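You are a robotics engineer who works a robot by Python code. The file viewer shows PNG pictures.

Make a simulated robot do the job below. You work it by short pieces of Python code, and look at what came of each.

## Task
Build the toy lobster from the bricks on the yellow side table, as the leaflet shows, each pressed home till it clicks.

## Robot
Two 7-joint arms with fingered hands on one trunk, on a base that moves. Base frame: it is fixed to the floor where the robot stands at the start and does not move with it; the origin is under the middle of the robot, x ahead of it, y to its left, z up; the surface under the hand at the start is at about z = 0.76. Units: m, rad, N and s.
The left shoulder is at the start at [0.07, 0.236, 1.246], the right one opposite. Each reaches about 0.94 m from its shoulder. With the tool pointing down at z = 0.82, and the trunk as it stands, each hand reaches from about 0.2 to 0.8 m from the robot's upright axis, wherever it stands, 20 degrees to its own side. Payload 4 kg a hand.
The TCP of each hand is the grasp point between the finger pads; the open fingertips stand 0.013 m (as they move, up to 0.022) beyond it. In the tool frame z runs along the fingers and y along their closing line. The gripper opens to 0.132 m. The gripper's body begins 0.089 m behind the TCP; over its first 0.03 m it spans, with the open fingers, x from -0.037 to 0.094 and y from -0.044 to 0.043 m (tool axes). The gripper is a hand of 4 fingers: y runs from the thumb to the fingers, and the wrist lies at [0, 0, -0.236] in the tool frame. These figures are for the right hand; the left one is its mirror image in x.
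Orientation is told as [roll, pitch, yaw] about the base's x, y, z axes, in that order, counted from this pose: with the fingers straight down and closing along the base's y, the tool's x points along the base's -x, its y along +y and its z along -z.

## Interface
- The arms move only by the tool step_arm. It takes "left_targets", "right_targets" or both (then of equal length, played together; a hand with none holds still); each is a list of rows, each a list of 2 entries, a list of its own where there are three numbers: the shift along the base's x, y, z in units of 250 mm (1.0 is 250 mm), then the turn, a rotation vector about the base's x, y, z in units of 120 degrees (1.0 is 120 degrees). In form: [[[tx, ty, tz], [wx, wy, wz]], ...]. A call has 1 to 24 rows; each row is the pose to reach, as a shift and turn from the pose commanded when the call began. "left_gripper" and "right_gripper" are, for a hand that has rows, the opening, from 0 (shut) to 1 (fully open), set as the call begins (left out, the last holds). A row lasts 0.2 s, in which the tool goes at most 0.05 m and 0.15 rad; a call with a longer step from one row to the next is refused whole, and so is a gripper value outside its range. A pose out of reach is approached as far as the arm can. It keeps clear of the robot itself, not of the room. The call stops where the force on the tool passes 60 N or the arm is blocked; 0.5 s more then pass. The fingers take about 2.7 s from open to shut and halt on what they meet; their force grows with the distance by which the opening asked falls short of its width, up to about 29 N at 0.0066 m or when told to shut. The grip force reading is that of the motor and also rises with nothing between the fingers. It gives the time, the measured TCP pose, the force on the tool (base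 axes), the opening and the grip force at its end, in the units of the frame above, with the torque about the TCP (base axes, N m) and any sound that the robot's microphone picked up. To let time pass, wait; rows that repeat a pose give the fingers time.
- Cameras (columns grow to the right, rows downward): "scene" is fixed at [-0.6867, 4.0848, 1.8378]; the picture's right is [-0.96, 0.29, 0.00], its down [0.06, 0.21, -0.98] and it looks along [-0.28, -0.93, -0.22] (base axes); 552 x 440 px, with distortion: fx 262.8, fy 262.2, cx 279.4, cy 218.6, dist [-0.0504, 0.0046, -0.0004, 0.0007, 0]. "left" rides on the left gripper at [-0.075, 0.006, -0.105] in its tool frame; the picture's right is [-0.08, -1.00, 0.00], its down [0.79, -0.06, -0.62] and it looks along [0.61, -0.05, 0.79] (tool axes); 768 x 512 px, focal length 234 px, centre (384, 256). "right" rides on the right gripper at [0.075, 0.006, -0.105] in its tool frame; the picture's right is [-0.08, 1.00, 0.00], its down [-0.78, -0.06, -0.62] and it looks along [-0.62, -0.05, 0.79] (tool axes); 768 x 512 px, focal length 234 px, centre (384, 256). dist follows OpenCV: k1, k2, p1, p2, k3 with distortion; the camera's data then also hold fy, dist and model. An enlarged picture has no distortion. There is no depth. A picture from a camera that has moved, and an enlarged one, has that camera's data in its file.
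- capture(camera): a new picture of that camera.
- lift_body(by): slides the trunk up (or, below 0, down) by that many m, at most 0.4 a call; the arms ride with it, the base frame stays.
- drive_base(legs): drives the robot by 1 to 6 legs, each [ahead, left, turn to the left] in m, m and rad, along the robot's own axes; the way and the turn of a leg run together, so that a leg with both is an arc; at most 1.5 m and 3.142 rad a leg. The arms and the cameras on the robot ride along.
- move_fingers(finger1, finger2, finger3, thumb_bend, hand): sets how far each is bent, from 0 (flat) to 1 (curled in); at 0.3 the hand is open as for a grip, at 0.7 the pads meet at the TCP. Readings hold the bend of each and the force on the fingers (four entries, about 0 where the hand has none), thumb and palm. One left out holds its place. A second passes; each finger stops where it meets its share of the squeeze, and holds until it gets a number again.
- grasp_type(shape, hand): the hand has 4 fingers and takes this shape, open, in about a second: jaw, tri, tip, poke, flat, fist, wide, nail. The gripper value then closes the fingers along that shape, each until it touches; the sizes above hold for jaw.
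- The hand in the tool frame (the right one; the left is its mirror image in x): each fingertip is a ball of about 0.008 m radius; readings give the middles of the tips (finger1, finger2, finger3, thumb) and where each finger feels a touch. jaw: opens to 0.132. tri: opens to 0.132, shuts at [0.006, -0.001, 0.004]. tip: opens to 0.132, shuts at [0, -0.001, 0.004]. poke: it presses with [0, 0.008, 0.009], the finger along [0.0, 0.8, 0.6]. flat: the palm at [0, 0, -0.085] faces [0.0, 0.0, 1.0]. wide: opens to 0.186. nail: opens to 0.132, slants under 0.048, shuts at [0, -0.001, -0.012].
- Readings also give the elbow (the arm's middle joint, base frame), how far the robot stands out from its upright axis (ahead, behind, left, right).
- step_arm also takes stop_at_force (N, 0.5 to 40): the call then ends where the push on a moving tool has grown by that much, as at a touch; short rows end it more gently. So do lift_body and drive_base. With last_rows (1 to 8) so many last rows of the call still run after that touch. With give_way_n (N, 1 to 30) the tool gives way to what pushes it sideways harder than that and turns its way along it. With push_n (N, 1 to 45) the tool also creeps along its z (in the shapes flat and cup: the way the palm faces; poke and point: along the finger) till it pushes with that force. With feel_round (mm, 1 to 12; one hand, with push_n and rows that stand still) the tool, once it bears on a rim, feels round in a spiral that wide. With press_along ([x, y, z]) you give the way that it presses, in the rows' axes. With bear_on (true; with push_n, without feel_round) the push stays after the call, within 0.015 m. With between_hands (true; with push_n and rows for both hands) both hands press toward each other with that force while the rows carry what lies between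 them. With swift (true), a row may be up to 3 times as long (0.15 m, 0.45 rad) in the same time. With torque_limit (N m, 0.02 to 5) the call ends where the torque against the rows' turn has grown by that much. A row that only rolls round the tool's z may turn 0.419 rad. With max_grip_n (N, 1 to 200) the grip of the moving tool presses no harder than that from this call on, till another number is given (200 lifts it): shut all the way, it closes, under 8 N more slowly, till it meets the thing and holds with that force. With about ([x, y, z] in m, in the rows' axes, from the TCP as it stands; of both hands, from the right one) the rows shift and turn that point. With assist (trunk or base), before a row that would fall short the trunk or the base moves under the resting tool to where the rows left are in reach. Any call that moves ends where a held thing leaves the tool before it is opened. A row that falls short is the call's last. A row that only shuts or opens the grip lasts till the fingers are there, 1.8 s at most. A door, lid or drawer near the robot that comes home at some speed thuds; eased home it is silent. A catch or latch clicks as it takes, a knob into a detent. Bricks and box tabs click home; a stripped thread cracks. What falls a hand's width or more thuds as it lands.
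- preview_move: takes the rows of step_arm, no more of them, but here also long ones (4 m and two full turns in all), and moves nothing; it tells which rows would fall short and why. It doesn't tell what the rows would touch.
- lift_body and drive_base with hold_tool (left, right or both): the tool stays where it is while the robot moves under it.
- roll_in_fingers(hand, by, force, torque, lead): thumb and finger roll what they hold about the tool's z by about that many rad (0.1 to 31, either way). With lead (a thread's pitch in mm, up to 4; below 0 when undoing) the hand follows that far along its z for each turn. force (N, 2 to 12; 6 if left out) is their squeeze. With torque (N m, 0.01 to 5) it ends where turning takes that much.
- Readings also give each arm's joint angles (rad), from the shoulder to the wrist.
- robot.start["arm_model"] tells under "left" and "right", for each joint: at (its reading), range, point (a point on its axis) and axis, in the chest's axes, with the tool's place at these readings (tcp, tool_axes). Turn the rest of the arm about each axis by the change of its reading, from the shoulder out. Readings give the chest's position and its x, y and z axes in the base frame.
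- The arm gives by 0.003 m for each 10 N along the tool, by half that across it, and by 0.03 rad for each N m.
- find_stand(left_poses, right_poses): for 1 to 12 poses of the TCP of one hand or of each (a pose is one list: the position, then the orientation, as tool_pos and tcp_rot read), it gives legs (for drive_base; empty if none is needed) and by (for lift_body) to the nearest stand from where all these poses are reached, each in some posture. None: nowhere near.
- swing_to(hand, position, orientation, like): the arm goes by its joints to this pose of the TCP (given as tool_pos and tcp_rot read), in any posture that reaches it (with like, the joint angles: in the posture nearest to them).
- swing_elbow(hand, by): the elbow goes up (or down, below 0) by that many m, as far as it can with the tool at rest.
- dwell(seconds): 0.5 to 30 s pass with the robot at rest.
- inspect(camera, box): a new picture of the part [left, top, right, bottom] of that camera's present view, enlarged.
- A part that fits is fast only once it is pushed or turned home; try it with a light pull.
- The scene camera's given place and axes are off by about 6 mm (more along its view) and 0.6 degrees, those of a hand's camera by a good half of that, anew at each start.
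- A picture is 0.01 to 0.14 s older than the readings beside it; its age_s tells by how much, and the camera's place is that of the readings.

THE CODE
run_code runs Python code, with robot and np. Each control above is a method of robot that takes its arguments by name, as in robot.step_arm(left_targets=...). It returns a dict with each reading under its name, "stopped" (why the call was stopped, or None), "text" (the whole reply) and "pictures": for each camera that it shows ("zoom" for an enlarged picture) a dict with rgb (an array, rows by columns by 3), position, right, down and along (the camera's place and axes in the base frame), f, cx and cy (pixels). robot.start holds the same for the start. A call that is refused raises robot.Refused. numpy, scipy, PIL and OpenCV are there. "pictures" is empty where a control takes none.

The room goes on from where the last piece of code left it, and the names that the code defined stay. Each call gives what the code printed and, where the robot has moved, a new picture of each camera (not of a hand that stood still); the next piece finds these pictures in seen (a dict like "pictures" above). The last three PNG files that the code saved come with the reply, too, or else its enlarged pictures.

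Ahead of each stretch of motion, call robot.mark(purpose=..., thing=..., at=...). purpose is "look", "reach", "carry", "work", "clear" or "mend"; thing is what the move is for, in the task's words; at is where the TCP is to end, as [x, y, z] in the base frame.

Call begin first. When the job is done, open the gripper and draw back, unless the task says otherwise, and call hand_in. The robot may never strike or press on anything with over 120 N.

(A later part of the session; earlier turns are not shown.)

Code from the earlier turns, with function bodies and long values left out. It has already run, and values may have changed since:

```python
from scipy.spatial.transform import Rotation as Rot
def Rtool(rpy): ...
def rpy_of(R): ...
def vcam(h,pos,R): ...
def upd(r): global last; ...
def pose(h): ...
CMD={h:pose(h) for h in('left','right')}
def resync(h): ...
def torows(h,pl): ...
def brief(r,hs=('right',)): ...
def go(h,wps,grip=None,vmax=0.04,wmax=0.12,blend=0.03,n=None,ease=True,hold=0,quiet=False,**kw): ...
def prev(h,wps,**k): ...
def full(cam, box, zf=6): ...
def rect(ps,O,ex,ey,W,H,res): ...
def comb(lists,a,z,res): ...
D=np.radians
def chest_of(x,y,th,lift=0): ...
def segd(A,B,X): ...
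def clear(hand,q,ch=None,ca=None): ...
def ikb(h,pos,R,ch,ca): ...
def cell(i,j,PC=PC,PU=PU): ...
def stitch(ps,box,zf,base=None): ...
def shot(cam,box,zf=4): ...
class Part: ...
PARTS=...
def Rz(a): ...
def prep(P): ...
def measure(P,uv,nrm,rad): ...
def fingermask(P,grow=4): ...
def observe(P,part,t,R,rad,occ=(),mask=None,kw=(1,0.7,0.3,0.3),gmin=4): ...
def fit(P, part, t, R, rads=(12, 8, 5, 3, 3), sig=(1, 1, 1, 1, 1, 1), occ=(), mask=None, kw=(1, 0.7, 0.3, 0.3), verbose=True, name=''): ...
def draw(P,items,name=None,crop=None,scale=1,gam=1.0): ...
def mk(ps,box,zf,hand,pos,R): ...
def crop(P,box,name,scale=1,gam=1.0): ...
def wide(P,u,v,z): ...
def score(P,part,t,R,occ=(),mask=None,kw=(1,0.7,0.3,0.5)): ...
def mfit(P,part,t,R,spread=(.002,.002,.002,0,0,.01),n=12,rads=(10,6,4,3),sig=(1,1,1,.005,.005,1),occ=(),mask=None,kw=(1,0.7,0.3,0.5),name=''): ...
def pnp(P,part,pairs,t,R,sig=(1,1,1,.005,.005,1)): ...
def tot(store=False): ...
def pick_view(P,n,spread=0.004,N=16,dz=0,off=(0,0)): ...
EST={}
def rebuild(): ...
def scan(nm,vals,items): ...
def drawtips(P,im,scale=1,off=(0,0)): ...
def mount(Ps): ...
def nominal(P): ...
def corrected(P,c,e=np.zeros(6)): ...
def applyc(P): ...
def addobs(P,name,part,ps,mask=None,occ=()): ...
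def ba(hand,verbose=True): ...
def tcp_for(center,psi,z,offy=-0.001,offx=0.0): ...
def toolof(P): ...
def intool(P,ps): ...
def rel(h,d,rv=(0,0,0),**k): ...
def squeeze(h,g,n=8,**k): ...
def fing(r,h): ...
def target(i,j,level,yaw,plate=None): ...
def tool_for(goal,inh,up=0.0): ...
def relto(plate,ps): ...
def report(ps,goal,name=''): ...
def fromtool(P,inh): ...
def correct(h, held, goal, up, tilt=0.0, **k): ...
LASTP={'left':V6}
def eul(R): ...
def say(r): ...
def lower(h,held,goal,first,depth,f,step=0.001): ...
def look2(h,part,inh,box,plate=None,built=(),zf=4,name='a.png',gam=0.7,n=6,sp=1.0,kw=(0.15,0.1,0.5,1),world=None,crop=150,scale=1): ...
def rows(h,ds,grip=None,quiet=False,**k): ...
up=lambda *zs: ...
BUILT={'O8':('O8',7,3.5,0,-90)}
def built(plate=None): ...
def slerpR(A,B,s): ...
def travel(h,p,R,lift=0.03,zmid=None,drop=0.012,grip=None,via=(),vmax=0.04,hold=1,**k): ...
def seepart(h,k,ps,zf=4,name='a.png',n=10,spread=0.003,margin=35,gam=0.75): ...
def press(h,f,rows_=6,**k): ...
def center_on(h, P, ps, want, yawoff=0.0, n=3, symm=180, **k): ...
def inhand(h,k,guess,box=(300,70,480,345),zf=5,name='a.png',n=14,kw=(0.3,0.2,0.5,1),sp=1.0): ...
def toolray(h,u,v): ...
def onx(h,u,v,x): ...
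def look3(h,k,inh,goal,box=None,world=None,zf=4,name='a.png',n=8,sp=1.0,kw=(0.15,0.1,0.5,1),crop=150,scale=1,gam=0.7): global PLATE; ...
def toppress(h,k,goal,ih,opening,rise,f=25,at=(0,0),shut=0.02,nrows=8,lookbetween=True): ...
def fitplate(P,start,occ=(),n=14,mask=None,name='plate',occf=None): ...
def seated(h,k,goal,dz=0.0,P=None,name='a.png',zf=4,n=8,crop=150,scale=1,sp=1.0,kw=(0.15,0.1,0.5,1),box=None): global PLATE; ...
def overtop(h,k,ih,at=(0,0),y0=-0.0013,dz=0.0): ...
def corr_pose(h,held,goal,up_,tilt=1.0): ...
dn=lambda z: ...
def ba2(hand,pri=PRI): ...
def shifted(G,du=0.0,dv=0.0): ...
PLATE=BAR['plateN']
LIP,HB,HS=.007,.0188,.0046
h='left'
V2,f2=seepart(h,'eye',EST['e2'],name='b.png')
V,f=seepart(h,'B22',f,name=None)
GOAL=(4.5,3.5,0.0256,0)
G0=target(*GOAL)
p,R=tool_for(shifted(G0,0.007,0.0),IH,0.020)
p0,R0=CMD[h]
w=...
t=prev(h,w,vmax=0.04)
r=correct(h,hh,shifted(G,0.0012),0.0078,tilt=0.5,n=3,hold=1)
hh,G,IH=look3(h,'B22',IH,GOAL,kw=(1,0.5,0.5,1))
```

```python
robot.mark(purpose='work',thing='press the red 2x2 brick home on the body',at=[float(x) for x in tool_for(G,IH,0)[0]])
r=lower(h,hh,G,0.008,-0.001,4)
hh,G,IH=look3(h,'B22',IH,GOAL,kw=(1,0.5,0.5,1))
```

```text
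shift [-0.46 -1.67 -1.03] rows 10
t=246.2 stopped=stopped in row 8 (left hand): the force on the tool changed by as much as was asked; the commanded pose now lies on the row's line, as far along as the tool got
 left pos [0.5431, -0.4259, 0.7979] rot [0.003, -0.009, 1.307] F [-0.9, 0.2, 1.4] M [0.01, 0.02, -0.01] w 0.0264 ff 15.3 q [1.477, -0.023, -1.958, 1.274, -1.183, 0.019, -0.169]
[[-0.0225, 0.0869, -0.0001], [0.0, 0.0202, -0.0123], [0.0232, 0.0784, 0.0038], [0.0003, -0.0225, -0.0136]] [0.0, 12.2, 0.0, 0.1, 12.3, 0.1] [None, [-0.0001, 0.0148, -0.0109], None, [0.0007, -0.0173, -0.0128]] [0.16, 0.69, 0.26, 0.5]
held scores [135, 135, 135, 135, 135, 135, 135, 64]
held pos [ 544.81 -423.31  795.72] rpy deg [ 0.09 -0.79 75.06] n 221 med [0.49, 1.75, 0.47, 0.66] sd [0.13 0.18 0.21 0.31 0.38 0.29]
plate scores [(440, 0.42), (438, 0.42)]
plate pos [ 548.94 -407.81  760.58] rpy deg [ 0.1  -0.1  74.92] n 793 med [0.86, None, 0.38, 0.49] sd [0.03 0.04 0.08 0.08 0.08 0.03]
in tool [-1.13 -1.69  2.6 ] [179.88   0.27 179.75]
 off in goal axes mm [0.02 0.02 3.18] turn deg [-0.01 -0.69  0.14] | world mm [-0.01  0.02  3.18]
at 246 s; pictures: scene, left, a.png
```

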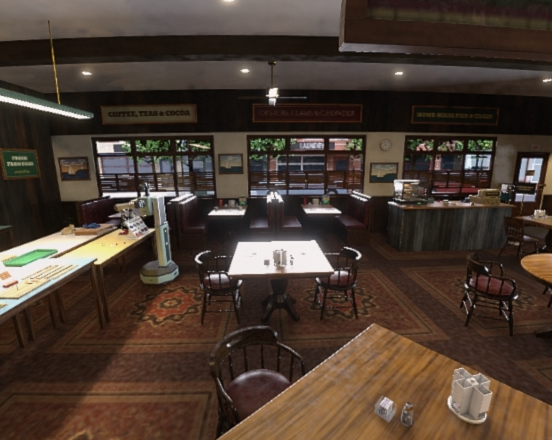

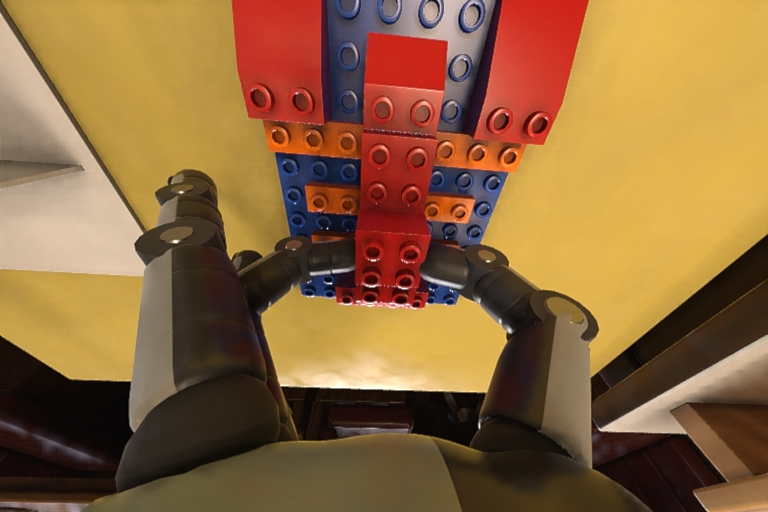

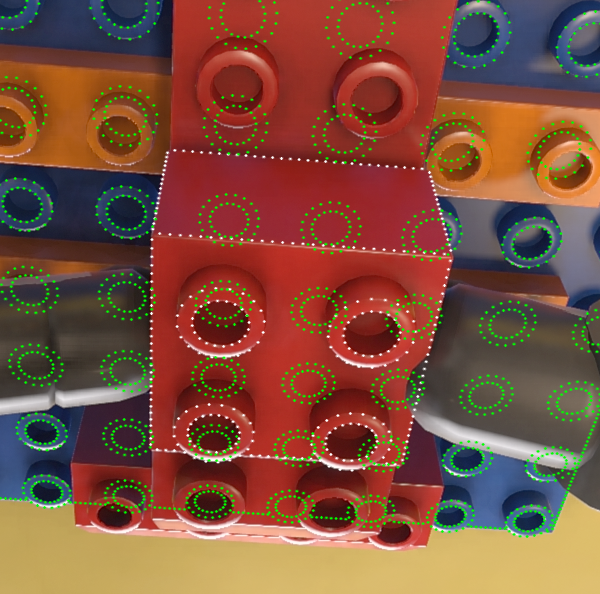

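```python
r=press(h,25,9,press_along=[0,0,-1])
hh,G,ih=seated(h,'B22',GOAL,0.0,kw=(1,0.5,0.5,1))
```

```text
t=248.2 stopped=None
 left pos [0.5423, -0.424, 0.7888] rot [0.001, -0.007, 1.307] F [-2.4, 4.0, 24.3] M [-0.02, 0.04, -0.03] w 0.0311 ff 15.3 q [1.459, -0.03, -1.967, 1.246, -1.168, 0.016, -0.187]
  mean F [-1.39, 3.03, 17.31]
  >> heard: click
[[-0.0225, 0.0869, -0.0001], [0.0003, 0.0207, -0.0151], [0.0232, 0.0784, 0.0038], [0.0, -0.0234, -0.0143]] [0.0, 26.8, 0.0, 0.0, 17.1, 0.0] [None, [0.0004, 0.0151, -0.0101], None, [0.0001, -0.0165, -0.0107]] [0.16, 0.7, 0.26, 0.5]
plate scores [(454, 0.42), (453, 0.42)]
plate pos [ 549.67 -408.27  758.84] rpy deg [ 1.000e-02 -7.000e-02  7.491e+01] n 821 med [1.24, None, 0.32, 0.5] sd [0.03 0.04 0.07 0.07 0.07 0.03]
B22 scores [123, 123, 122, 122, 121, 121, 121, 121]
B22 pos [ 545.49 -423.7   790.84] rpy deg [-6.000e-02 -3.000e-02  7.513e+01] n 215 med [0.5, 1.9, 0.55, 0.56] sd [0.13 0.2  0.2  0.32 0.37 0.29]
in tool [-1.3  -1.91 -2.6 ] [179.94  -0.34 179.62]
 off in goal axes mm [0.05 0.03 0.02] turn deg [-0.07  0.04  0.22] | world mm [-0.02  0.06  0.02]
at 248 s; pictures: scene, left, a.png
```

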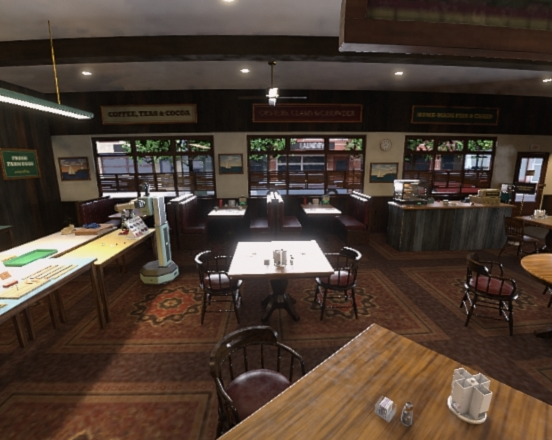

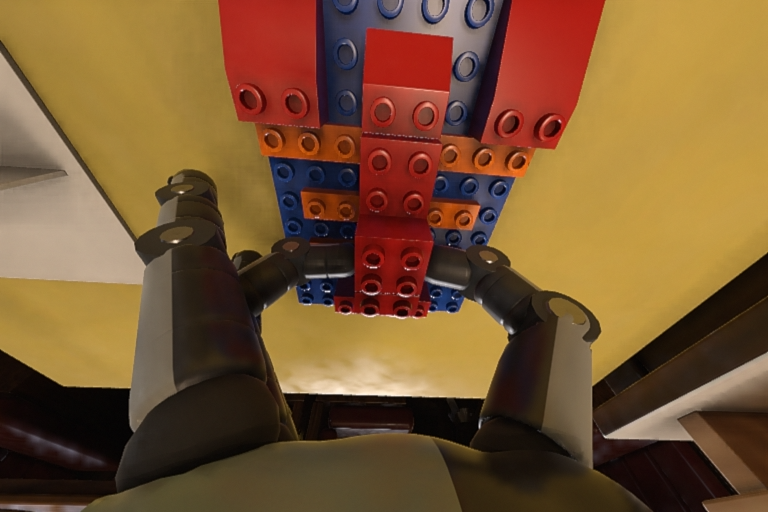

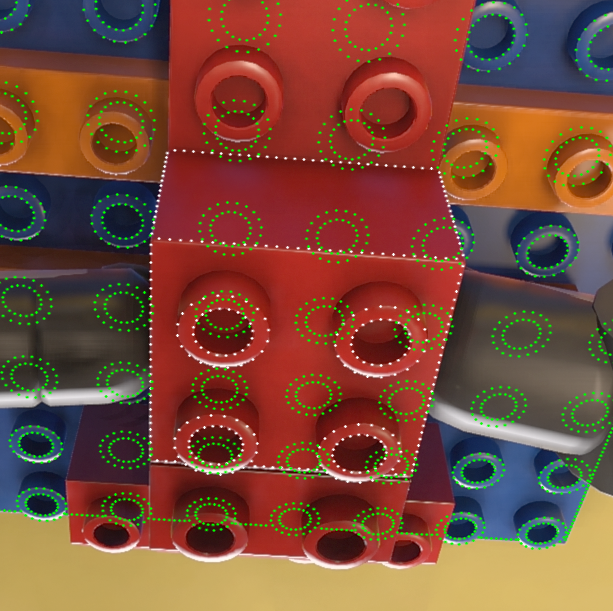

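```python
BUILT['B22']=('B22',4.5,3.5,0.0256,0)
e=PARTS['eye'];print(e.h,e.verts.min(0),e.verts.max(0),HS)
print({k:(v if np.isscalar(v) else type(v)) for k,v in vars(e).items()})
print([ (j['at'],j['range']) for j in robot.start['arm_model']['left']['joints']] if 'joints' in robot.start['arm_model']['left'] else robot.start['arm_model']['left'])
print(robot.start['text'][:1500])
```

```text
0.0188 [-0.0077 -0.0077  0.    ] [0.0077 0.0077 0.0188] 0.0046
{'nx': 1, 'ny': 1, 'h': 0.0188, 'kind': 'round', 'studs': <class 'numpy.ndarray'>, 'edges': <class 'list'>, 'planes': <class 'list'>, 'verts': <class 'numpy.ndarray'>, 'rad': 0.0077}
{'at': [1.95704, 0.27978, -1.71636, 1.77081, -1.46084, 0.35395, -1.65771], 'range': [[-1.15192, 2.96706], [-0.40143, 2.56563], [-2.56563, 2.56563], [0.03491, 2.51327], [-1.46608, 1.46608], [-2.00713, 2.00713], [-3.00197, 3.00197]], 'point': [[0.0658, 0.1637, 0.0003], [0.0658, 0.2369, 0.0002], [0.1585, 0.2658, 0.0382], [0.3843, 0.3031, 0.126], [0.4486, 0.0292, 0.1087], [0.4761, 0.0315, 0.0352], [0.4764, 0.0314, -0.0198]], 'axis': [[0.0, -1.0, 0.0011], [-0.3798, 0.0011, 0.9251], [-0.8891, -0.2765, -0.3647], [0.3388, 0.1383, -0.9306], [-0.9325, -0.082, -0.3517], [-0.0871, 0.9962, -0.0015], [-0.0056, 0.001, 1.0]], 'slides': [False, False, False, False, False, False, False], 'tcp': [0.4774, 0.0312, -0.2011], 'tool_axes': [[-1.0, -0.0002, -0.0056], [-0.0002, 1.0, -0.001], [0.0056, -0.001, -1.0]]}
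clock: 0.0
left_tool_pos: [0.4845, 0.0287, 1.0409]
left_tcp_rot: [0.003, 0.003, -0.001]
left_contact_force: [-0.4, 0.4, -0.6]
left_moment: [0.02, 0.02, -0.03]
left_grip_width: 0.1317
left_finger_force: 0.0
left_shape: jaw
left_bend: [0.3, 0.3, 0.3, 0.3]
left_finger forces: [0.1, 0.0, 0.0, 0.0, 0.0, 0.0]
left_fingertips: [[-0.0234, 0.0738, 0.0049], [0.0002, 0.0736, 0.0051], [0.0234, 0.0734, 0.0053], [-0.0004, -0.0754, 0.0032]]
left_joint angles: [1.957, 0.279, -1.716, 1.772, -1.461, 0.354, -1.658]
left_elbow: [0.3898, 0.3035, 1.3731]
right_tool_pos: [0.4645, -0.3664, 1.0881]
right_tcp_rot: [0.001, 0.001, 0.0]
right_contact_force: [1.2, -0.1, 1.5]
right_moment: [0.02, 0.04, 0.01]
right_grip_width: 0.132
right_finger_force: 0.1
right_shape: jaw
right_bend: [0.3, 0.3, 0.3, 0.3]
right_finger forces: [0.0, 0.1, 0.0, 0.0, 0.0, 0.1]
right_fingertips: [[0.0227, 0.0739, 0.0054], [-0.0002, 0.0744, 0.0047], [-0.0231, 0.0739, 0.0053], [-0.0003, -0.0744, 0.0035]]
right_joint angles: [-0.393, 2.342, 0.426, 1.991, -1.159, 0.59, 0.869]
right_elbow: [0.1932, -0.474, 1.4656]
trunk travel left (down, up): [-0.725, 0.215]
robot x, y, heading: [0.0011, 0.0012, -0.003]
stands out: [0.585, 0.288, 0.36, 0.562]
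chest position: [0.004, -0.0014, 1.2454]
chest axes: [[1.0, 0.0, -0.0034], [0.0, 1.0, 0.0011], [0.0034, -0.0011, 1.0]]
at 248 s; pictures: none, as the robot has not moved
```

```python
robot.mark(purpose='clear',thing='red 2x2 brick',at=[float(x) for x in CMD[h][0]+[0,0,0.06]])
r=rows(h,up(6,8,9.5,15,36,62),grip=0.335);resync(h)
c=EST['e1'][0]
p,R=tcp_for(c,D(75),0.808)
robot.mark(purpose='reach',thing='first black eye',at=[float(p[0]),float(p[1]),0.780])
r=upd(robot.grasp_type(shape='tip',hand=h));brief(r,(h,));fing(r,h)
w=[(np.array([0.59,-0.25,0.855]),R),(np.array([0.585,0.02,0.85]),R),(p+[0.012,-0.025,0.025],R),(p,R)]
t=prev(h,w,vmax=0.045);print(t[:100])
assert t.startswith('every')
r=go(h,w,grip=0.25,vmax=0.045,hold=1)
fing(r,h)
V,f=seepart(h,'eye',EST['e1'],zf=5)
```

```text
t=249.9 stopped=None
 left pos [0.5443, -0.4255, 0.8386] rot [0.003, -0.009, 1.307] F [0.0, 1.1, -0.4] M [-0.02, 0.02, 0.02] w 0.0434 ff 0.2 q [1.543, 0.007, -1.901, 1.344, -1.25, 0.044, -0.14]
[[-0.023, 0.0983, -0.0093], [0.0001, 0.0306, -0.0107], [0.0238, 0.0989, -0.0093], [-0.0007, -0.0322, -0.0127]] [0.1, 0.0, 0.1, 0.0, 0.1, 0.0] None [0.04, 0.6, 0.04, 0.42]
t=250.8 stopped=None
 left pos [0.5443, -0.4245, 0.8395] rot [0.003, -0.009, 1.307] F [-0.1, -1.0, -0.1] M [-0.03, -0.02, 0.01] w 0.1318 ff 0.0 q [1.543, 0.007, -1.901, 1.346, -1.251, 0.044, -0.138]
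[[-0.023, 0.0983, -0.0093], [0.0002, 0.0742, 0.0047], [0.0238, 0.0989, -0.0093], [0.0, -0.074, 0.0045]] [0.1, 0.1, 0.1, 0.0, 0.0, 0.0] None [0.04, 0.3, 0.04, 0.31]
every row is in reach
left fingertips at the last pose, as now bent (base frame): [[0.403, 0.281, 0.
t=255.3 stopped=None
 left pos [0.4945, 0.2305, 0.8098] rot [0.001, 0.0, 1.314] F [0.7, 0.2, -0.3] M [-0.01, 0.01, -0.04] w 0.0322 ff 0.1 q [1.614, 1.883, -2.075, 1.962, -1.141, -0.183, -1.44]
[[-0.0224, 0.1021, -0.0125], [-0.0004, 0.0237, 0.0051], [0.0236, 0.1023, -0.0122], [-0.0004, -0.025, 0.003]] [0.0, 0.1, 0.0, 0.0, 0.0, 0.0] None [0.01, 0.6, 0.01, 0.6]
eye scores [68, 68, 67, 66, 63, 59, 17, 17]
eye pos [495.01 235.5  759.76] rpy deg [-0.000e+00 -1.000e-02 -4.574e+01] n 106 med [0.48, 0.75, 0.57, 0.43] sd [ 0.16  0.81  1.67  0.17  0.16 11.44]
in tool [-3.04  0.43 51.72] [-1.7983e+02 -2.0000e-02 -5.9100e+01]
at 255 s; pictures: scene, left, a.png
```

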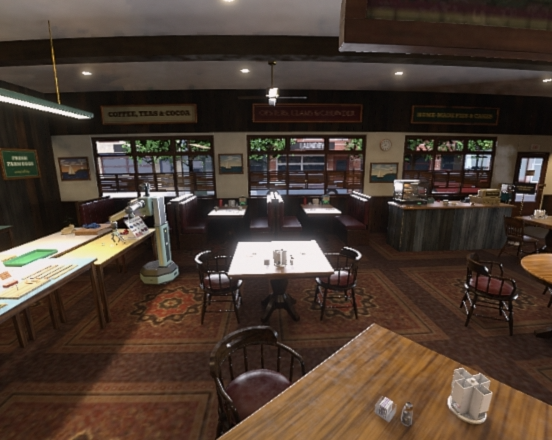

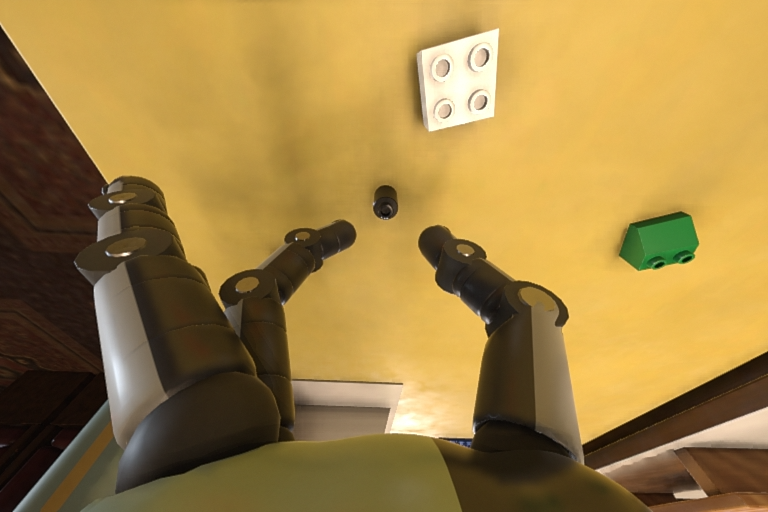

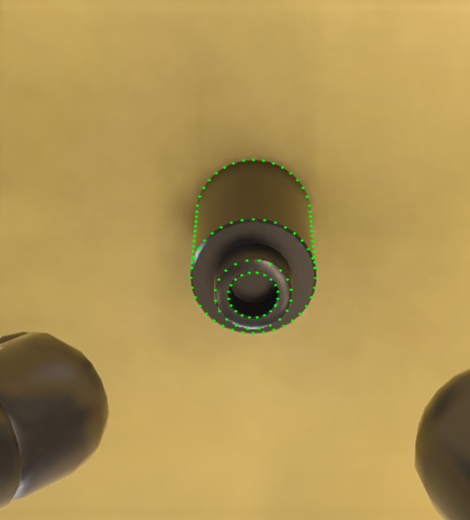

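```python
r=center_on(h,V,f,(0.0,-0.001,0.0200),symm=0,hold=1)
fing(r,h)
V,f=seepart(h,'eye',f,zf=6,spread=0.0015,margin=45)
```

```text
shift [ -0.7    3.18 -31.73] turn [ 0.14 -0.1   0.  ]
t=256.8 stopped=None
 left pos [0.4924, 0.2352, 0.777] rot [0.001, 0.0, 1.314] F [0.3, 0.5, -0.1] M [-0.02, 0.0, 0.01] w 0.0322 ff 0.0 q [1.576, 1.836, -2.166, 1.906, -1.005, -0.185, -1.466]
[[-0.0224, 0.1021, -0.0125], [-0.0004, 0.0237, 0.0051], [0.0236, 0.1023, -0.0122], [-0.0004, -0.025, 0.003]] [0.1, 0.0, 0.0, 0.1, 0.0, 0.0] None [0.01, 0.6, 0.01, 0.6]
eye scores [59, 57, 57, 55, 54, 54, 53, 52]
eye pos [494.36 233.99 758.39] rpy deg [-2.000e-02 -6.000e-02 -3.216e+01] n 97 med [0.86, 0.97, 0.86, 0.8] sd [ 0.11  0.76  1.13  0.17  0.16 15.75]
in tool [ 0.95 -3.62 19.44] [-1.7983e+02  3.0000e-02 -7.2660e+01]
at 257 s; pictures: scene, left, a.png
```

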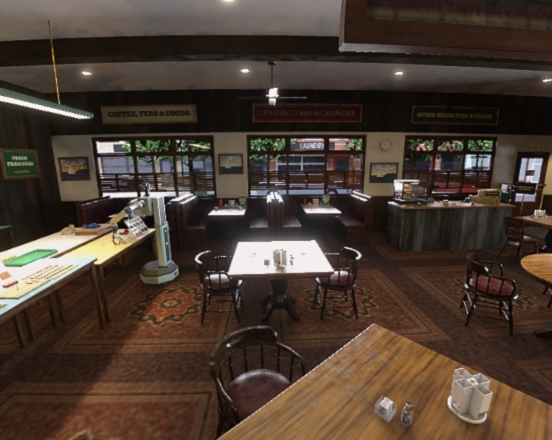

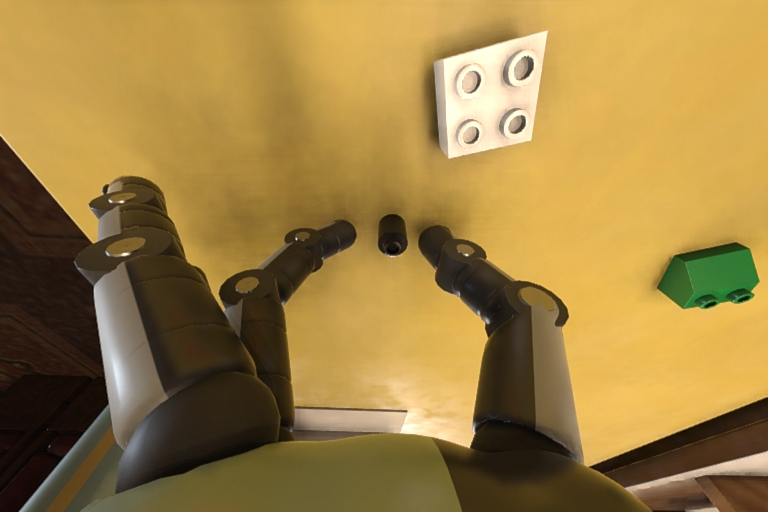

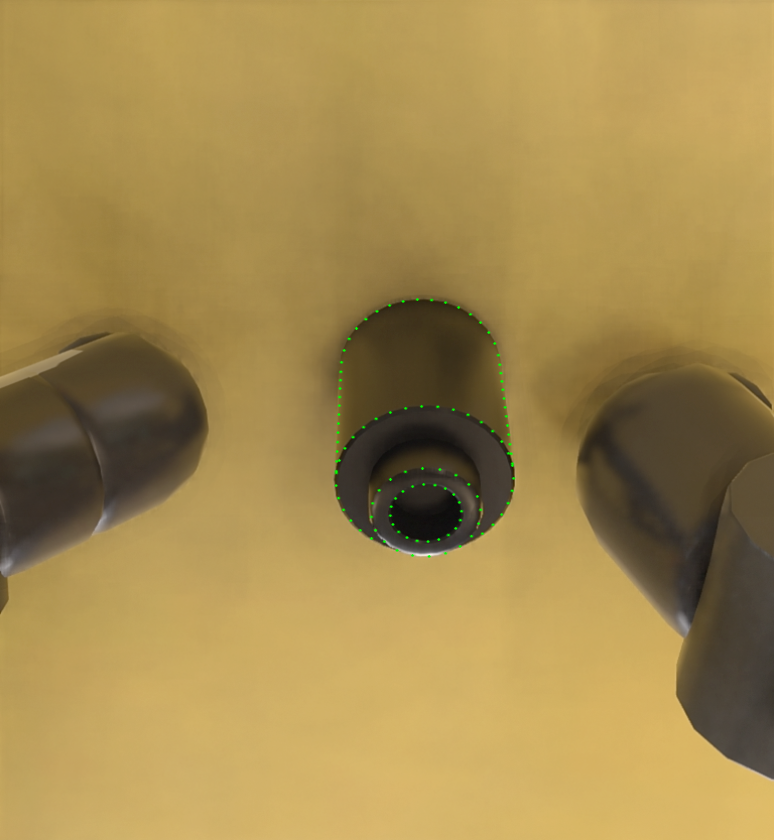

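```python
Rt=toolof(V)[1];ih=intool(V,f)
d=Rt@np.array([ih[0][0]+0.0003-0.0003,ih[0][1]+0.0008,0]);d[2]=0;print(d)
r=rows(h,[d*0.7,d],quiet=True)
V,f=seepart(h,'eye',f,zf=6,spread=0.001,margin=45,name='b.png')
ih=intool(V,f)
if abs(ih[0][0])<0.0011 and abs(ih[0][1]+0.0008)<0.0012:
    r=squeeze(h,0.0,7);fing(r,h)
    IH=inhand(h,'eye',ih,box=(330,190,450,275),zf=6,kw=(1,0.7,0.5,1),sp=0.6)
```

```text
[ 0.00248208 -0.00163692  0.        ]
eye scores [57, 56, 56, 56, 52, 52, 52, 34]
eye pos [495.64 234.33 758.51] rpy deg [ -0.05  -0.08 -15.81] n 98 med [0.94, 1.13, 0.72, 1.01] sd [ 0.12  0.73  1.12  0.17  0.16 23.  ]
in tool [ 0.12 -1.26 19.99] [-1.799e+02 -1.000e-02 -8.910e+01]
t=259.2 stopped=None
 left pos [0.495, 0.2336, 0.7783] rot [0.001, 0.0, 1.314] F [0.5, 0.4, -0.6] M [0.02, 0.01, 0.03] w 0.0119 ff 7.4 q [1.576, 1.829, -2.162, 1.904, -1.007, -0.183, -1.459]
[0.0002, 0.0133, 0.0053] [-0.0003, -0.0169, 0.0035] [0.0, 6.7, 0.0, 0.1, 6.8, 0.0] ['left_touch: [-, [0.0003, 0.0067, 0.0046], -, [0.0, -0.0083, 0.003]]']
[[-0.0232, 0.095, -0.0051], [0.0002, 0.0133, 0.0053], [0.0228, 0.0953, -0.0066], [-0.0003, -0.0169, 0.0035]] [0.0, 6.7, 0.0, 0.1, 6.8, 0.0] [None, [0.0003, 0.0067, 0.0046], None, [0.0, -0.0083, 0.003]] [0.1, 0.67, 0.09, 0.66]
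held scores [44, 44, 44, 44, 44, 42, 41, 41]
held pos [496.29 234.54 759.59] rpy deg [ -0.34  -1.04 -13.79] n 81 med [0.53, 0.4, 0.43, 0.89] sd [ 0.13  0.37  0.71  0.97  0.62 51.92]
in tool [-0.19 -1.64 18.9 ] [179.81   0.95 -91.11]
at 259 s; pictures: scene, left, b.png, a.png
```

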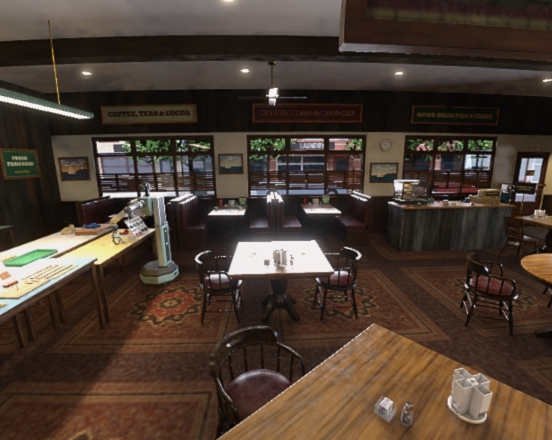

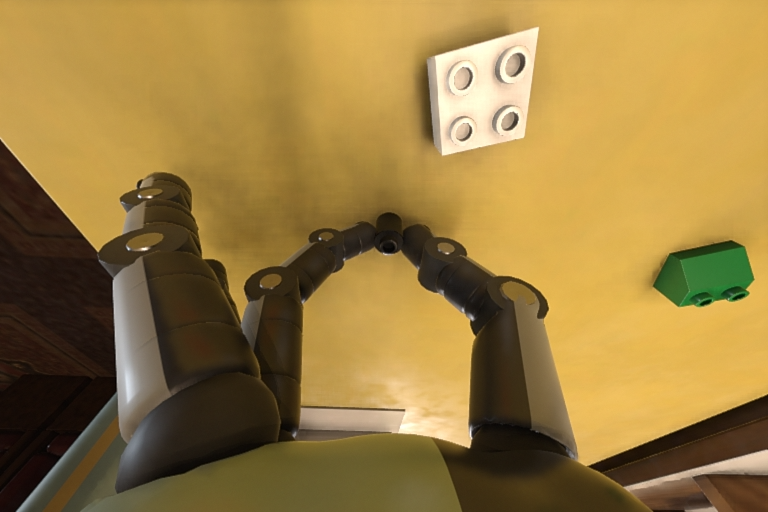

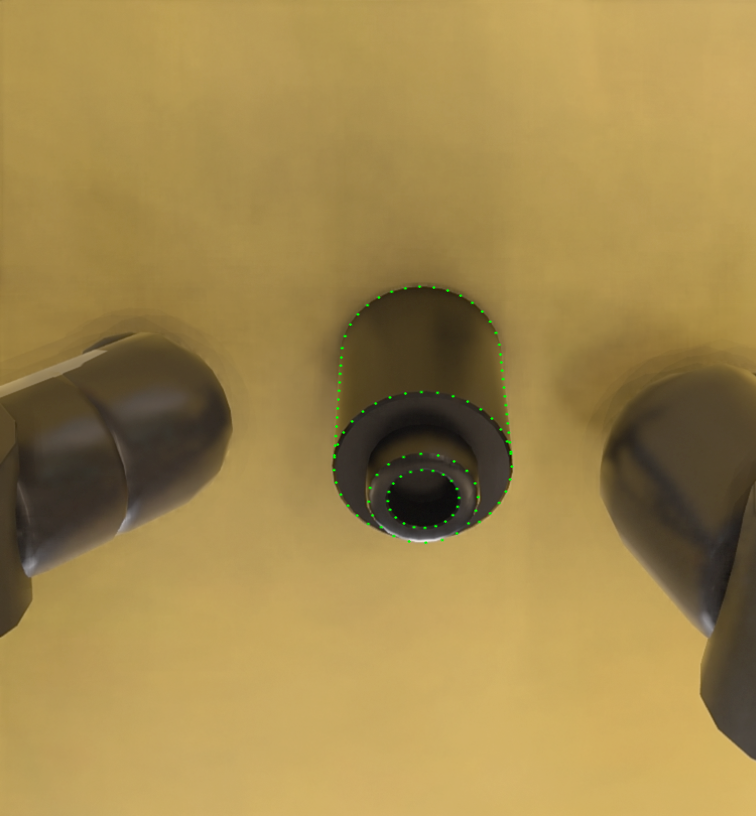

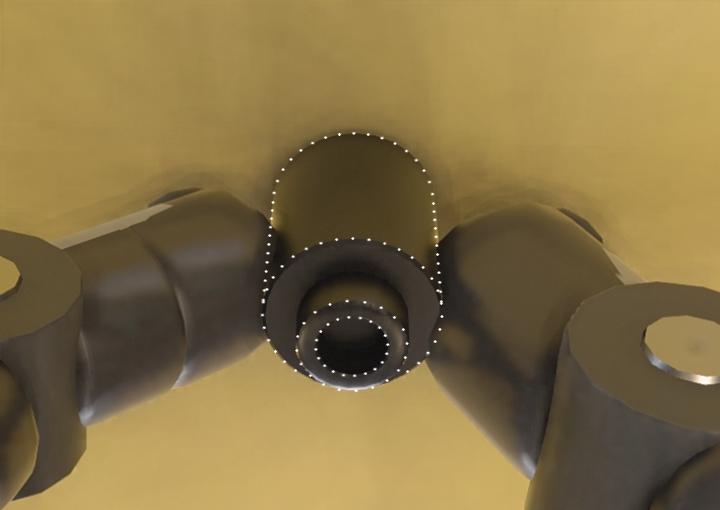

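```python
def unspin(ps,Rref):
    # a round part: take the turn about its own axis that is nearest to Rref
    z=ps[1][:,2];a=np.cross(Rref[:,2],z);s=np.linalg.norm(a)
    dR=Rot.from_rotvec(a/s*np.arctan2(s,Rref[:,2]@z)).as_matrix() if s>1e-9 else np.eye(3)
    return ps[0],dR@Rref
def lookeye(goal,inh,name='a.png',zf=5,n=10,sp=1.0):
    global PLATE
    hh,G,ih=look3(h,'eye',inh,goal,kw=(1,0.7,0.5,1),zf=zf,n=n,name=name,sp=sp,crop=110,gam=0.55)
    hh=unspin(hh,G[1]);report(hh,G,'=>');return hh,G,intool(LASTP[h],hh)
PEYE=LASTP[h]
GOAL=(7,3,0.0256,0)
G0=target(*GOAL)
R=Rtool((0,0,D(75)));p=G0[0]+[0,0,0.017]-R@IH[0];print(p)
p0,R0=CMD[h]
w=[(p0+[0,0,0.02],R0),(p0+[0.02,-0.03,0.05],R),(np.array([0.58,0.02,0.85]),R),(np.array([0.59,-0.25,0.85]),R),(p+PLATE[1]@np.array([0.012,0,0.016]),R),(p,R)]
t=prev(h,w,vmax=0.04);print(t[:100])
assert t.startswith('every')
robot.mark(purpose='carry',thing='first black eye',at=[float(x) for x in p-[0,0,0.017]])
r=go(h,w,vmax=0.04,hold=1)
fing(r,h)
hh,G,IH=lookeye(GOAL,IH)
```

```text
[ 0.56200708 -0.38698236  0.82676975]
every row is in reach
left fingertips at the last pose, as now bent (base frame): [[0.475, -0.341, 0
t=264.3 stopped=None
 left pos [0.561, -0.3864, 0.8276] rot [0.0, -0.002, 1.314] F [0.1, 0.4, -0.1] M [0.02, -0.02, 0.01] w 0.0112 ff 7.2 q [1.559, 0.117, -1.946, 1.449, -1.192, 0.03, -0.141]
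[[-0.0241, 0.0793, 0.0033], [0.0002, 0.0133, 0.0053], [0.0227, 0.0807, 0.0028], [-0.0002, -0.0149, 0.0028]] [0.0, 6.5, 0.0, 0.1, 6.5, 0.0] [None, [-0.0003, 0.0068, 0.0054], None, [-0.0016, -0.0078, 0.0031]] [0.26, 0.67, 0.23, 0.66]
held scores [41, 38, 38, 38, 36, 36, 32, 32]
held pos [ 561.34 -386.58  810.29] rpy deg [-0.13 -1.39 -9.36] n 77 med [0.4, 0.85, 0.42, 0.49] sd [ 0.13  0.51  0.91  1.18  0.53 44.44]
plate scores [(587, 0.4), (310, 1.06)]
plate pos [ 548.7  -408.49  760.46] rpy deg [1.200e-01 3.000e-02 7.497e+01] n 1106 med [1.12, None, 0.34, 0.45] sd [0.03 0.03 0.07 0.06 0.08 0.02]
in tool [-0.03 -1.97 19.64] [179.98   1.41 -95.49]
 off in goal axes mm [ 0.41  1.58 17.86] turn deg [ -1.2   -1.15 -84.33] | world mm [-1.38  0.8  17.86]
=> off in goal axes mm [ 0.41  1.58 17.86] turn deg [-1.52 -0.04 -0.  ] | world mm [-1.38  0.8  17.86]
at 264 s; pictures: scene, left, a.png
```

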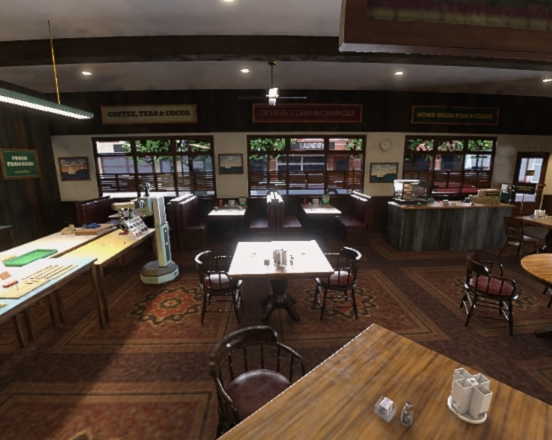

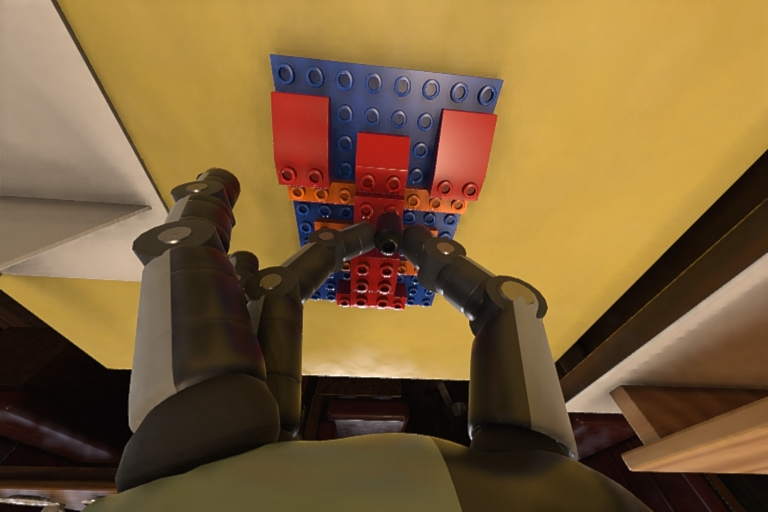

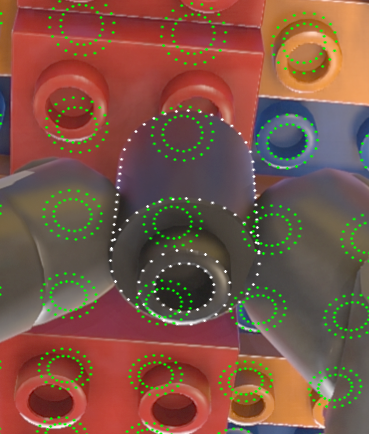

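```python
r=correct(h,hh,G,0.007,tilt=0.0,n=3,hold=1)
hh,G,IH=lookeye(GOAL,IH,zf=6)
```

```text
shift mm [  1.38  -0.8  -10.86] turn deg [ 0.  0. -0.]
t=265.2 stopped=None
 left pos [0.562, -0.3881, 0.8173] rot [0.001, -0.002, 1.314] F [-0.6, -0.6, -0.3] M [0.04, -0.01, -0.02] w 0.0112 ff 6.5 q [1.538, 0.108, -1.958, 1.422, -1.178, 0.023, -0.157]
held scores [38, 38, 37, 37, 31, 28, 20, 17]
held pos [ 561.96 -386.79  797.49] rpy deg [-1.4   0.39 79.81] n 75 med [0.33, 0.98, 0.43, 0.51] sd [ 0.12  0.57  0.96  1.19  0.58 40.78]
plate scores [(553, 0.51), (216, 1.25)]
plate pos [ 547.68 -407.99  759.31] rpy deg [ 0.17  0.09 74.89] n 1118 med [1.24, None, 0.35, 0.62] sd [0.03 0.03 0.06 0.04 0.06 0.02]
in tool [ 0.02 -2.   19.61] [178.46  -0.23 175.24]
 off in goal axes mm [ 0.13 -0.15  6.24] turn deg [-1.59  0.25  4.92] | world mm [0.2  0.09 6.24]
=> off in goal axes mm [ 0.13 -0.15  6.24] turn deg [-1.6   0.18 -0.  ] | world mm [0.2  0.09 6.24]
at 265 s; pictures: scene, left, a.png
```

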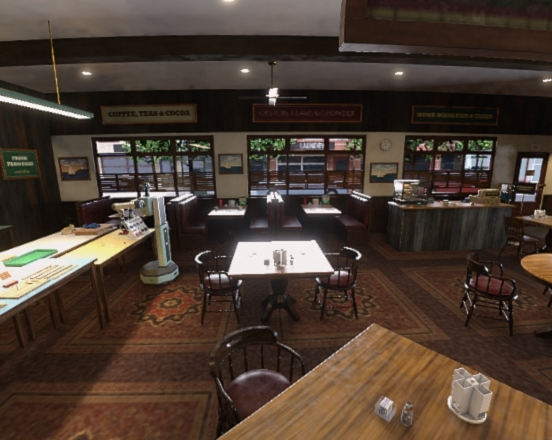

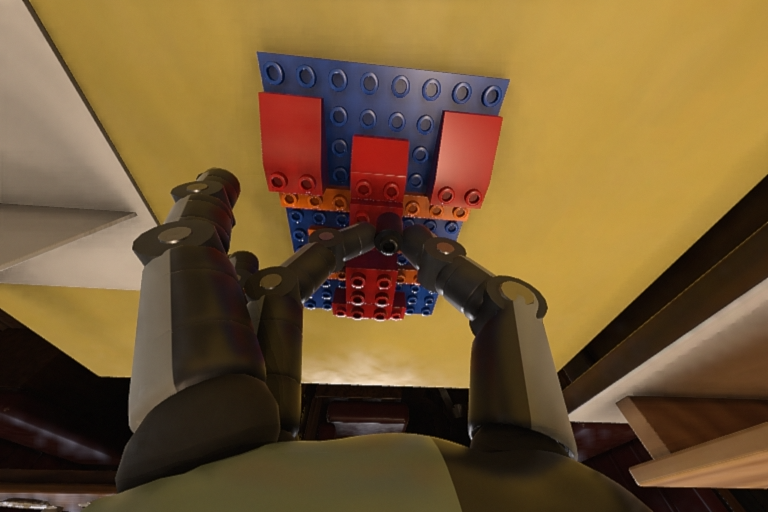

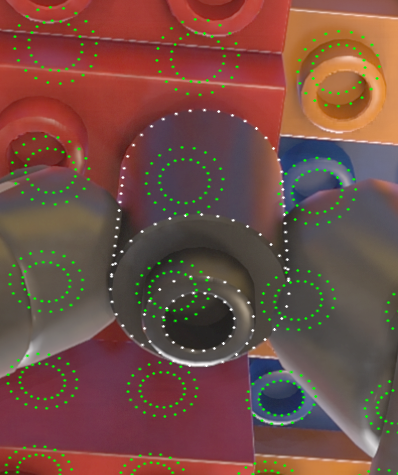

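```python
robot.mark(purpose='work',thing='press the first eye home',at=[float(x) for x in CMD[h][0]-[0,0,0.0062]])
r=lower(h,hh,G,0.005,-0.001,3)
hh,G,IH=lookeye(GOAL,IH,zf=6)
```

```text
shift [-0.2  -0.09 -1.24] rows 7
t=267.2 stopped=stopped in row 7 (left hand): the force on the tool changed by as much as was asked; the commanded pose now lies on the row's line, as far along as the tool got
 left pos [0.5619, -0.3875, 0.8125] rot [0.0, -0.002, 1.314] F [-0.7, -0.6, 1.3] M [-0.05, 0.0, -0.01] w 0.0113 ff 6.9 q [1.531, 0.105, -1.962, 1.414, -1.173, 0.017, -0.162]
[[-0.0241, 0.0793, 0.0033], [0.0002, 0.0133, 0.0053], [0.0227, 0.0807, 0.0028], [-0.0002, -0.0149, 0.0028]] [0.0, 6.9, 0.0, 0.0, 6.8, 0.0] [None, [-0.0002, 0.0073, 0.0049], None, [-0.0002, -0.0081, 0.0035]] [0.26, 0.67, 0.23, 0.66]
held scores [37, 37, 37, 36, 36, 34, 32, 11]
held pos [ 563.56 -387.83  794.24] rpy deg [-1.52  0.26 74.03] n 67 med [0.39, 0.67, 0.33, 0.5] sd [ 0.11  0.52  0.91  1.07  0.59 45.56]
plate scores [(564, 0.47), (213, 1.09)]
plate pos [ 549.52 -408.38  760.04] rpy deg [ 9.00e-02 -3.00e-02  7.51e+01] n 1130 med [1.45, None, 0.35, 0.61] sd [0.03 0.03 0.05 0.04 0.06 0.02]
in tool [ 1.000e-02 -1.990e+00  1.942e+01] [ 178.49   -0.21 -178.77]
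 off in goal axes mm [-0.52 -0.23  2.2 ] turn deg [-1.6   0.3  -1.07] | world mm [ 0.1  -0.56  2.2 ]
=> off in goal axes mm [-0.52 -0.23  2.2 ] turn deg [-1.6   0.32  0.  ] | world mm [ 0.1  -0.56  2.2 ]
at 267 s; pictures: scene, left, a.png
```

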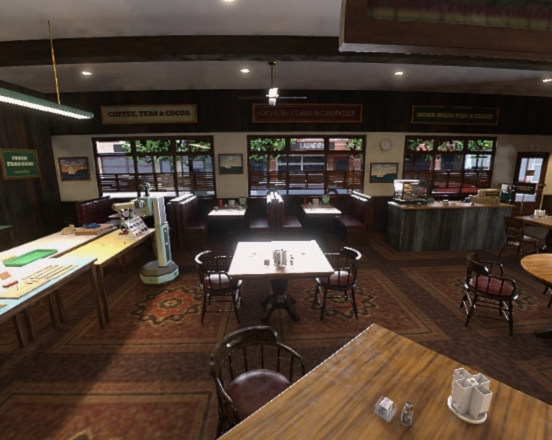

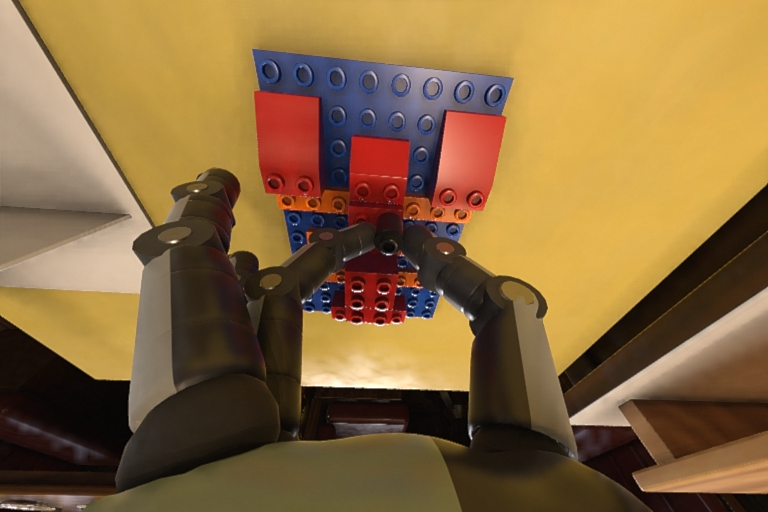

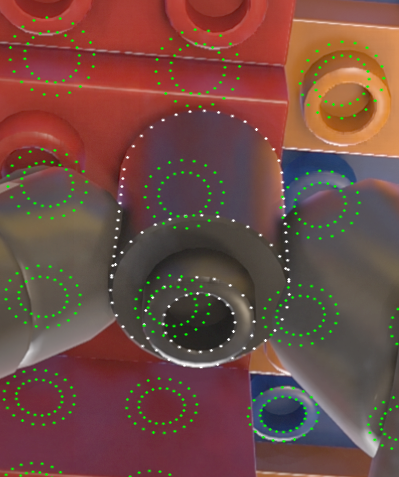

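```python
r=press(h,9,8,press_along=[0,0,-1])
hh,G,IH2=lookeye(GOAL,(IH[0]-[0,0,0.0005],IH[1]),zf=6)
```

```text
t=268.9 stopped=None
 left pos [0.5612, -0.3889, 0.8082] rot [0.001, -0.002, 1.316] F [-0.8, 0.5, 9.1] M [0.04, 0.01, -0.02] w 0.0122 ff 7.1 q [1.522, 0.099, -1.965, 1.398, -1.168, 0.017, -0.169]
  mean F [-0.53, 0.18, 6.32]
[[-0.0233, 0.0769, 0.0041], [0.0007, 0.0119, 0.0045], [0.0234, 0.0791, 0.0021], [-0.0002, -0.0149, 0.0028]] [0.0, 14.8, 0.0, 0.1, 7.6, 0.0] [None, [-0.0008, 0.0077, 0.0077], None, [-0.0013, -0.008, 0.0024]] [0.27, 0.68, 0.25, 0.66]
held scores [36, 35, 33, 32, 24, 21, 21, 15]
held pos [ 562.73 -387.16  792.66] rpy deg [ 1.86 -0.9  63.23] n 70 med [1.4, 0.86, 0.4, 0.3] sd [ 0.19  1.04  1.84  0.67  1.08 39.92]
plate scores [(561, 0.52), (558, 0.5)]
plate pos [ 548.71 -407.98  760.84] rpy deg [ 7.000e-02 -3.000e-02  7.499e+01] n 1141 med [1.11, None, 0.43, 0.59] sd [0.03 0.03 0.05 0.04 0.05 0.02]
in tool [-0.71 -1.17 18.13] [-178.12    0.98 -168.04]
 off in goal axes mm [-0.24 -0.11 -0.18] turn deg [  1.69  -1.06 -11.75] | world mm [ 0.04 -0.26 -0.18]
=> off in goal axes mm [-0.24 -0.11 -0.18] turn deg [ 1.57 -1.23 -0.  ] | world mm [ 0.04 -0.26 -0.18]
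at 269 s; pictures: scene, left, a.png
```

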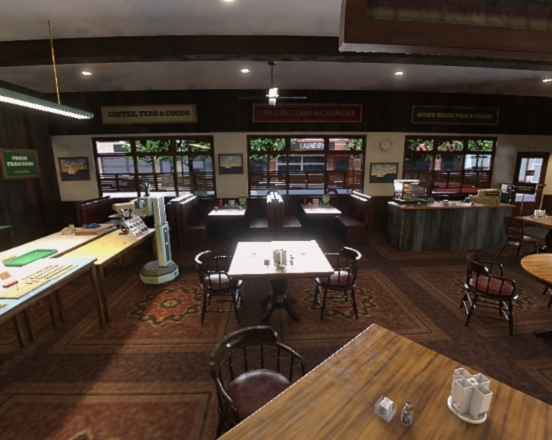

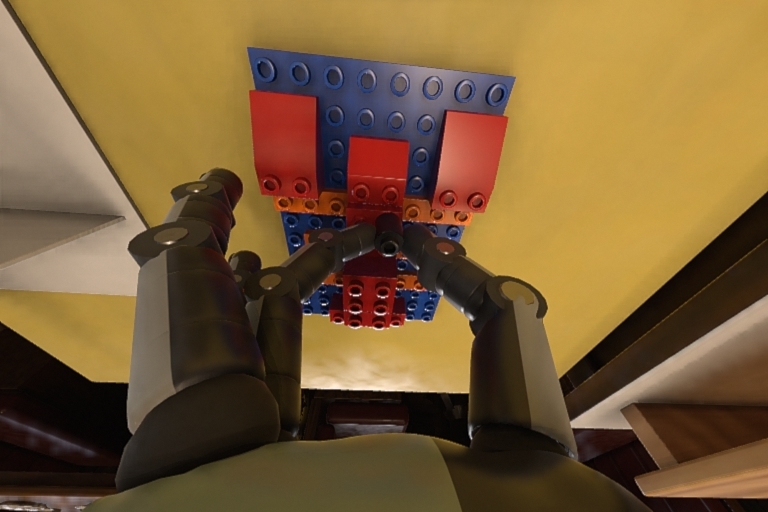

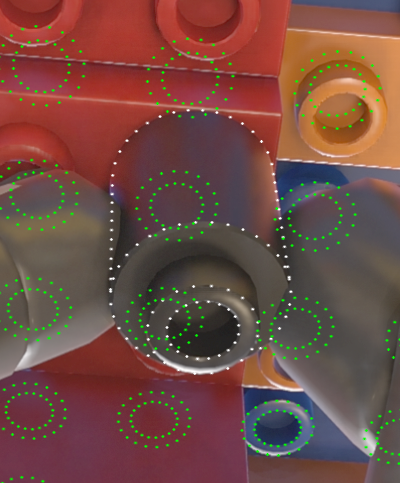

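```python
print([l for l in r['text'].split('\n') if not l.startswith('right')][:14])
P=LASTP[h]
fz=fit(P,PARTS['eye'],G[0].copy(),G[1],rads=(6,4,3),sig=(.0001,.0001,1,.03,.03,1),mask=None,kw=(1,0.7,0.5,1),name='eye on axis')
report(unspin(fz,G[1]),G)
P6=applyc(shot(h,(345,185,435,275),6))
from PIL import Image
im=(255*(P6['rgb']/255.)**0.5).astype(np.uint8)
Image.fromarray(im).resize((im.shape[1]*2,im.shape[0]*2),Image.LANCZOS).save('b.png')
PR=applyc(shot('right',(370,290,450,360),6));im=(255*(PR['rgb']/255.)**0.6).astype(np.uint8)
Image.fromarray(im).resize((im.shape[1]*2,im.shape[0]*2),Image.LANCZOS).save('c.png')
```

```text
['clock: 268.9', 'left_tool_pos: [0.5612, -0.3889, 0.8082]', 'left_tcp_rot: [0.001, -0.002, 1.316]', 'left_contact_force: [-0.8, 0.5, 9.1]', 'left_mean force: [-0.53, 0.18, 6.32]', 'left_moment: [0.04, 0.01, -0.02]', 'left_grip_width: 0.0122', 'left_finger_force: 7.1', 'left_shape: tip', 'left_bend: [0.27, 0.68, 0.25, 0.66]', 'left_finger forces: [0.0, 14.8, 0.0, 0.1, 7.6, 0.0]', 'left_fingertips: [[-0.0233, 0.0769, 0.0041], [0.0007, 0.0119, 0.0045], [0.0234, 0.0791, 0.0021], [-0.0002, -0.0149, 0.0028]]', 'left_touch: [-, [-0.0008, 0.0077, 0.0077], -, [-0.0013, -0.008, 0.0024]]', 'left_joint angles: [1.522, 0.099, -1.965, 1.398, -1.168, 0.017, -0.169]']
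eye on axis pos [ 562.71 -386.9   793.26] rpy deg [ 0.81 -0.44 75.42] n 63 med [0.71, 1.96, 1.54, 1.28] sd [ 0.08  0.1   0.33  0.69  0.41 20.47]
 off in goal axes mm [ 0.   -0.02  0.41] turn deg [ 0.74 -0.4   0.  ] | world mm [ 0.02 -0.    0.41]
at 269 s; pictures: b.png, c.png
```

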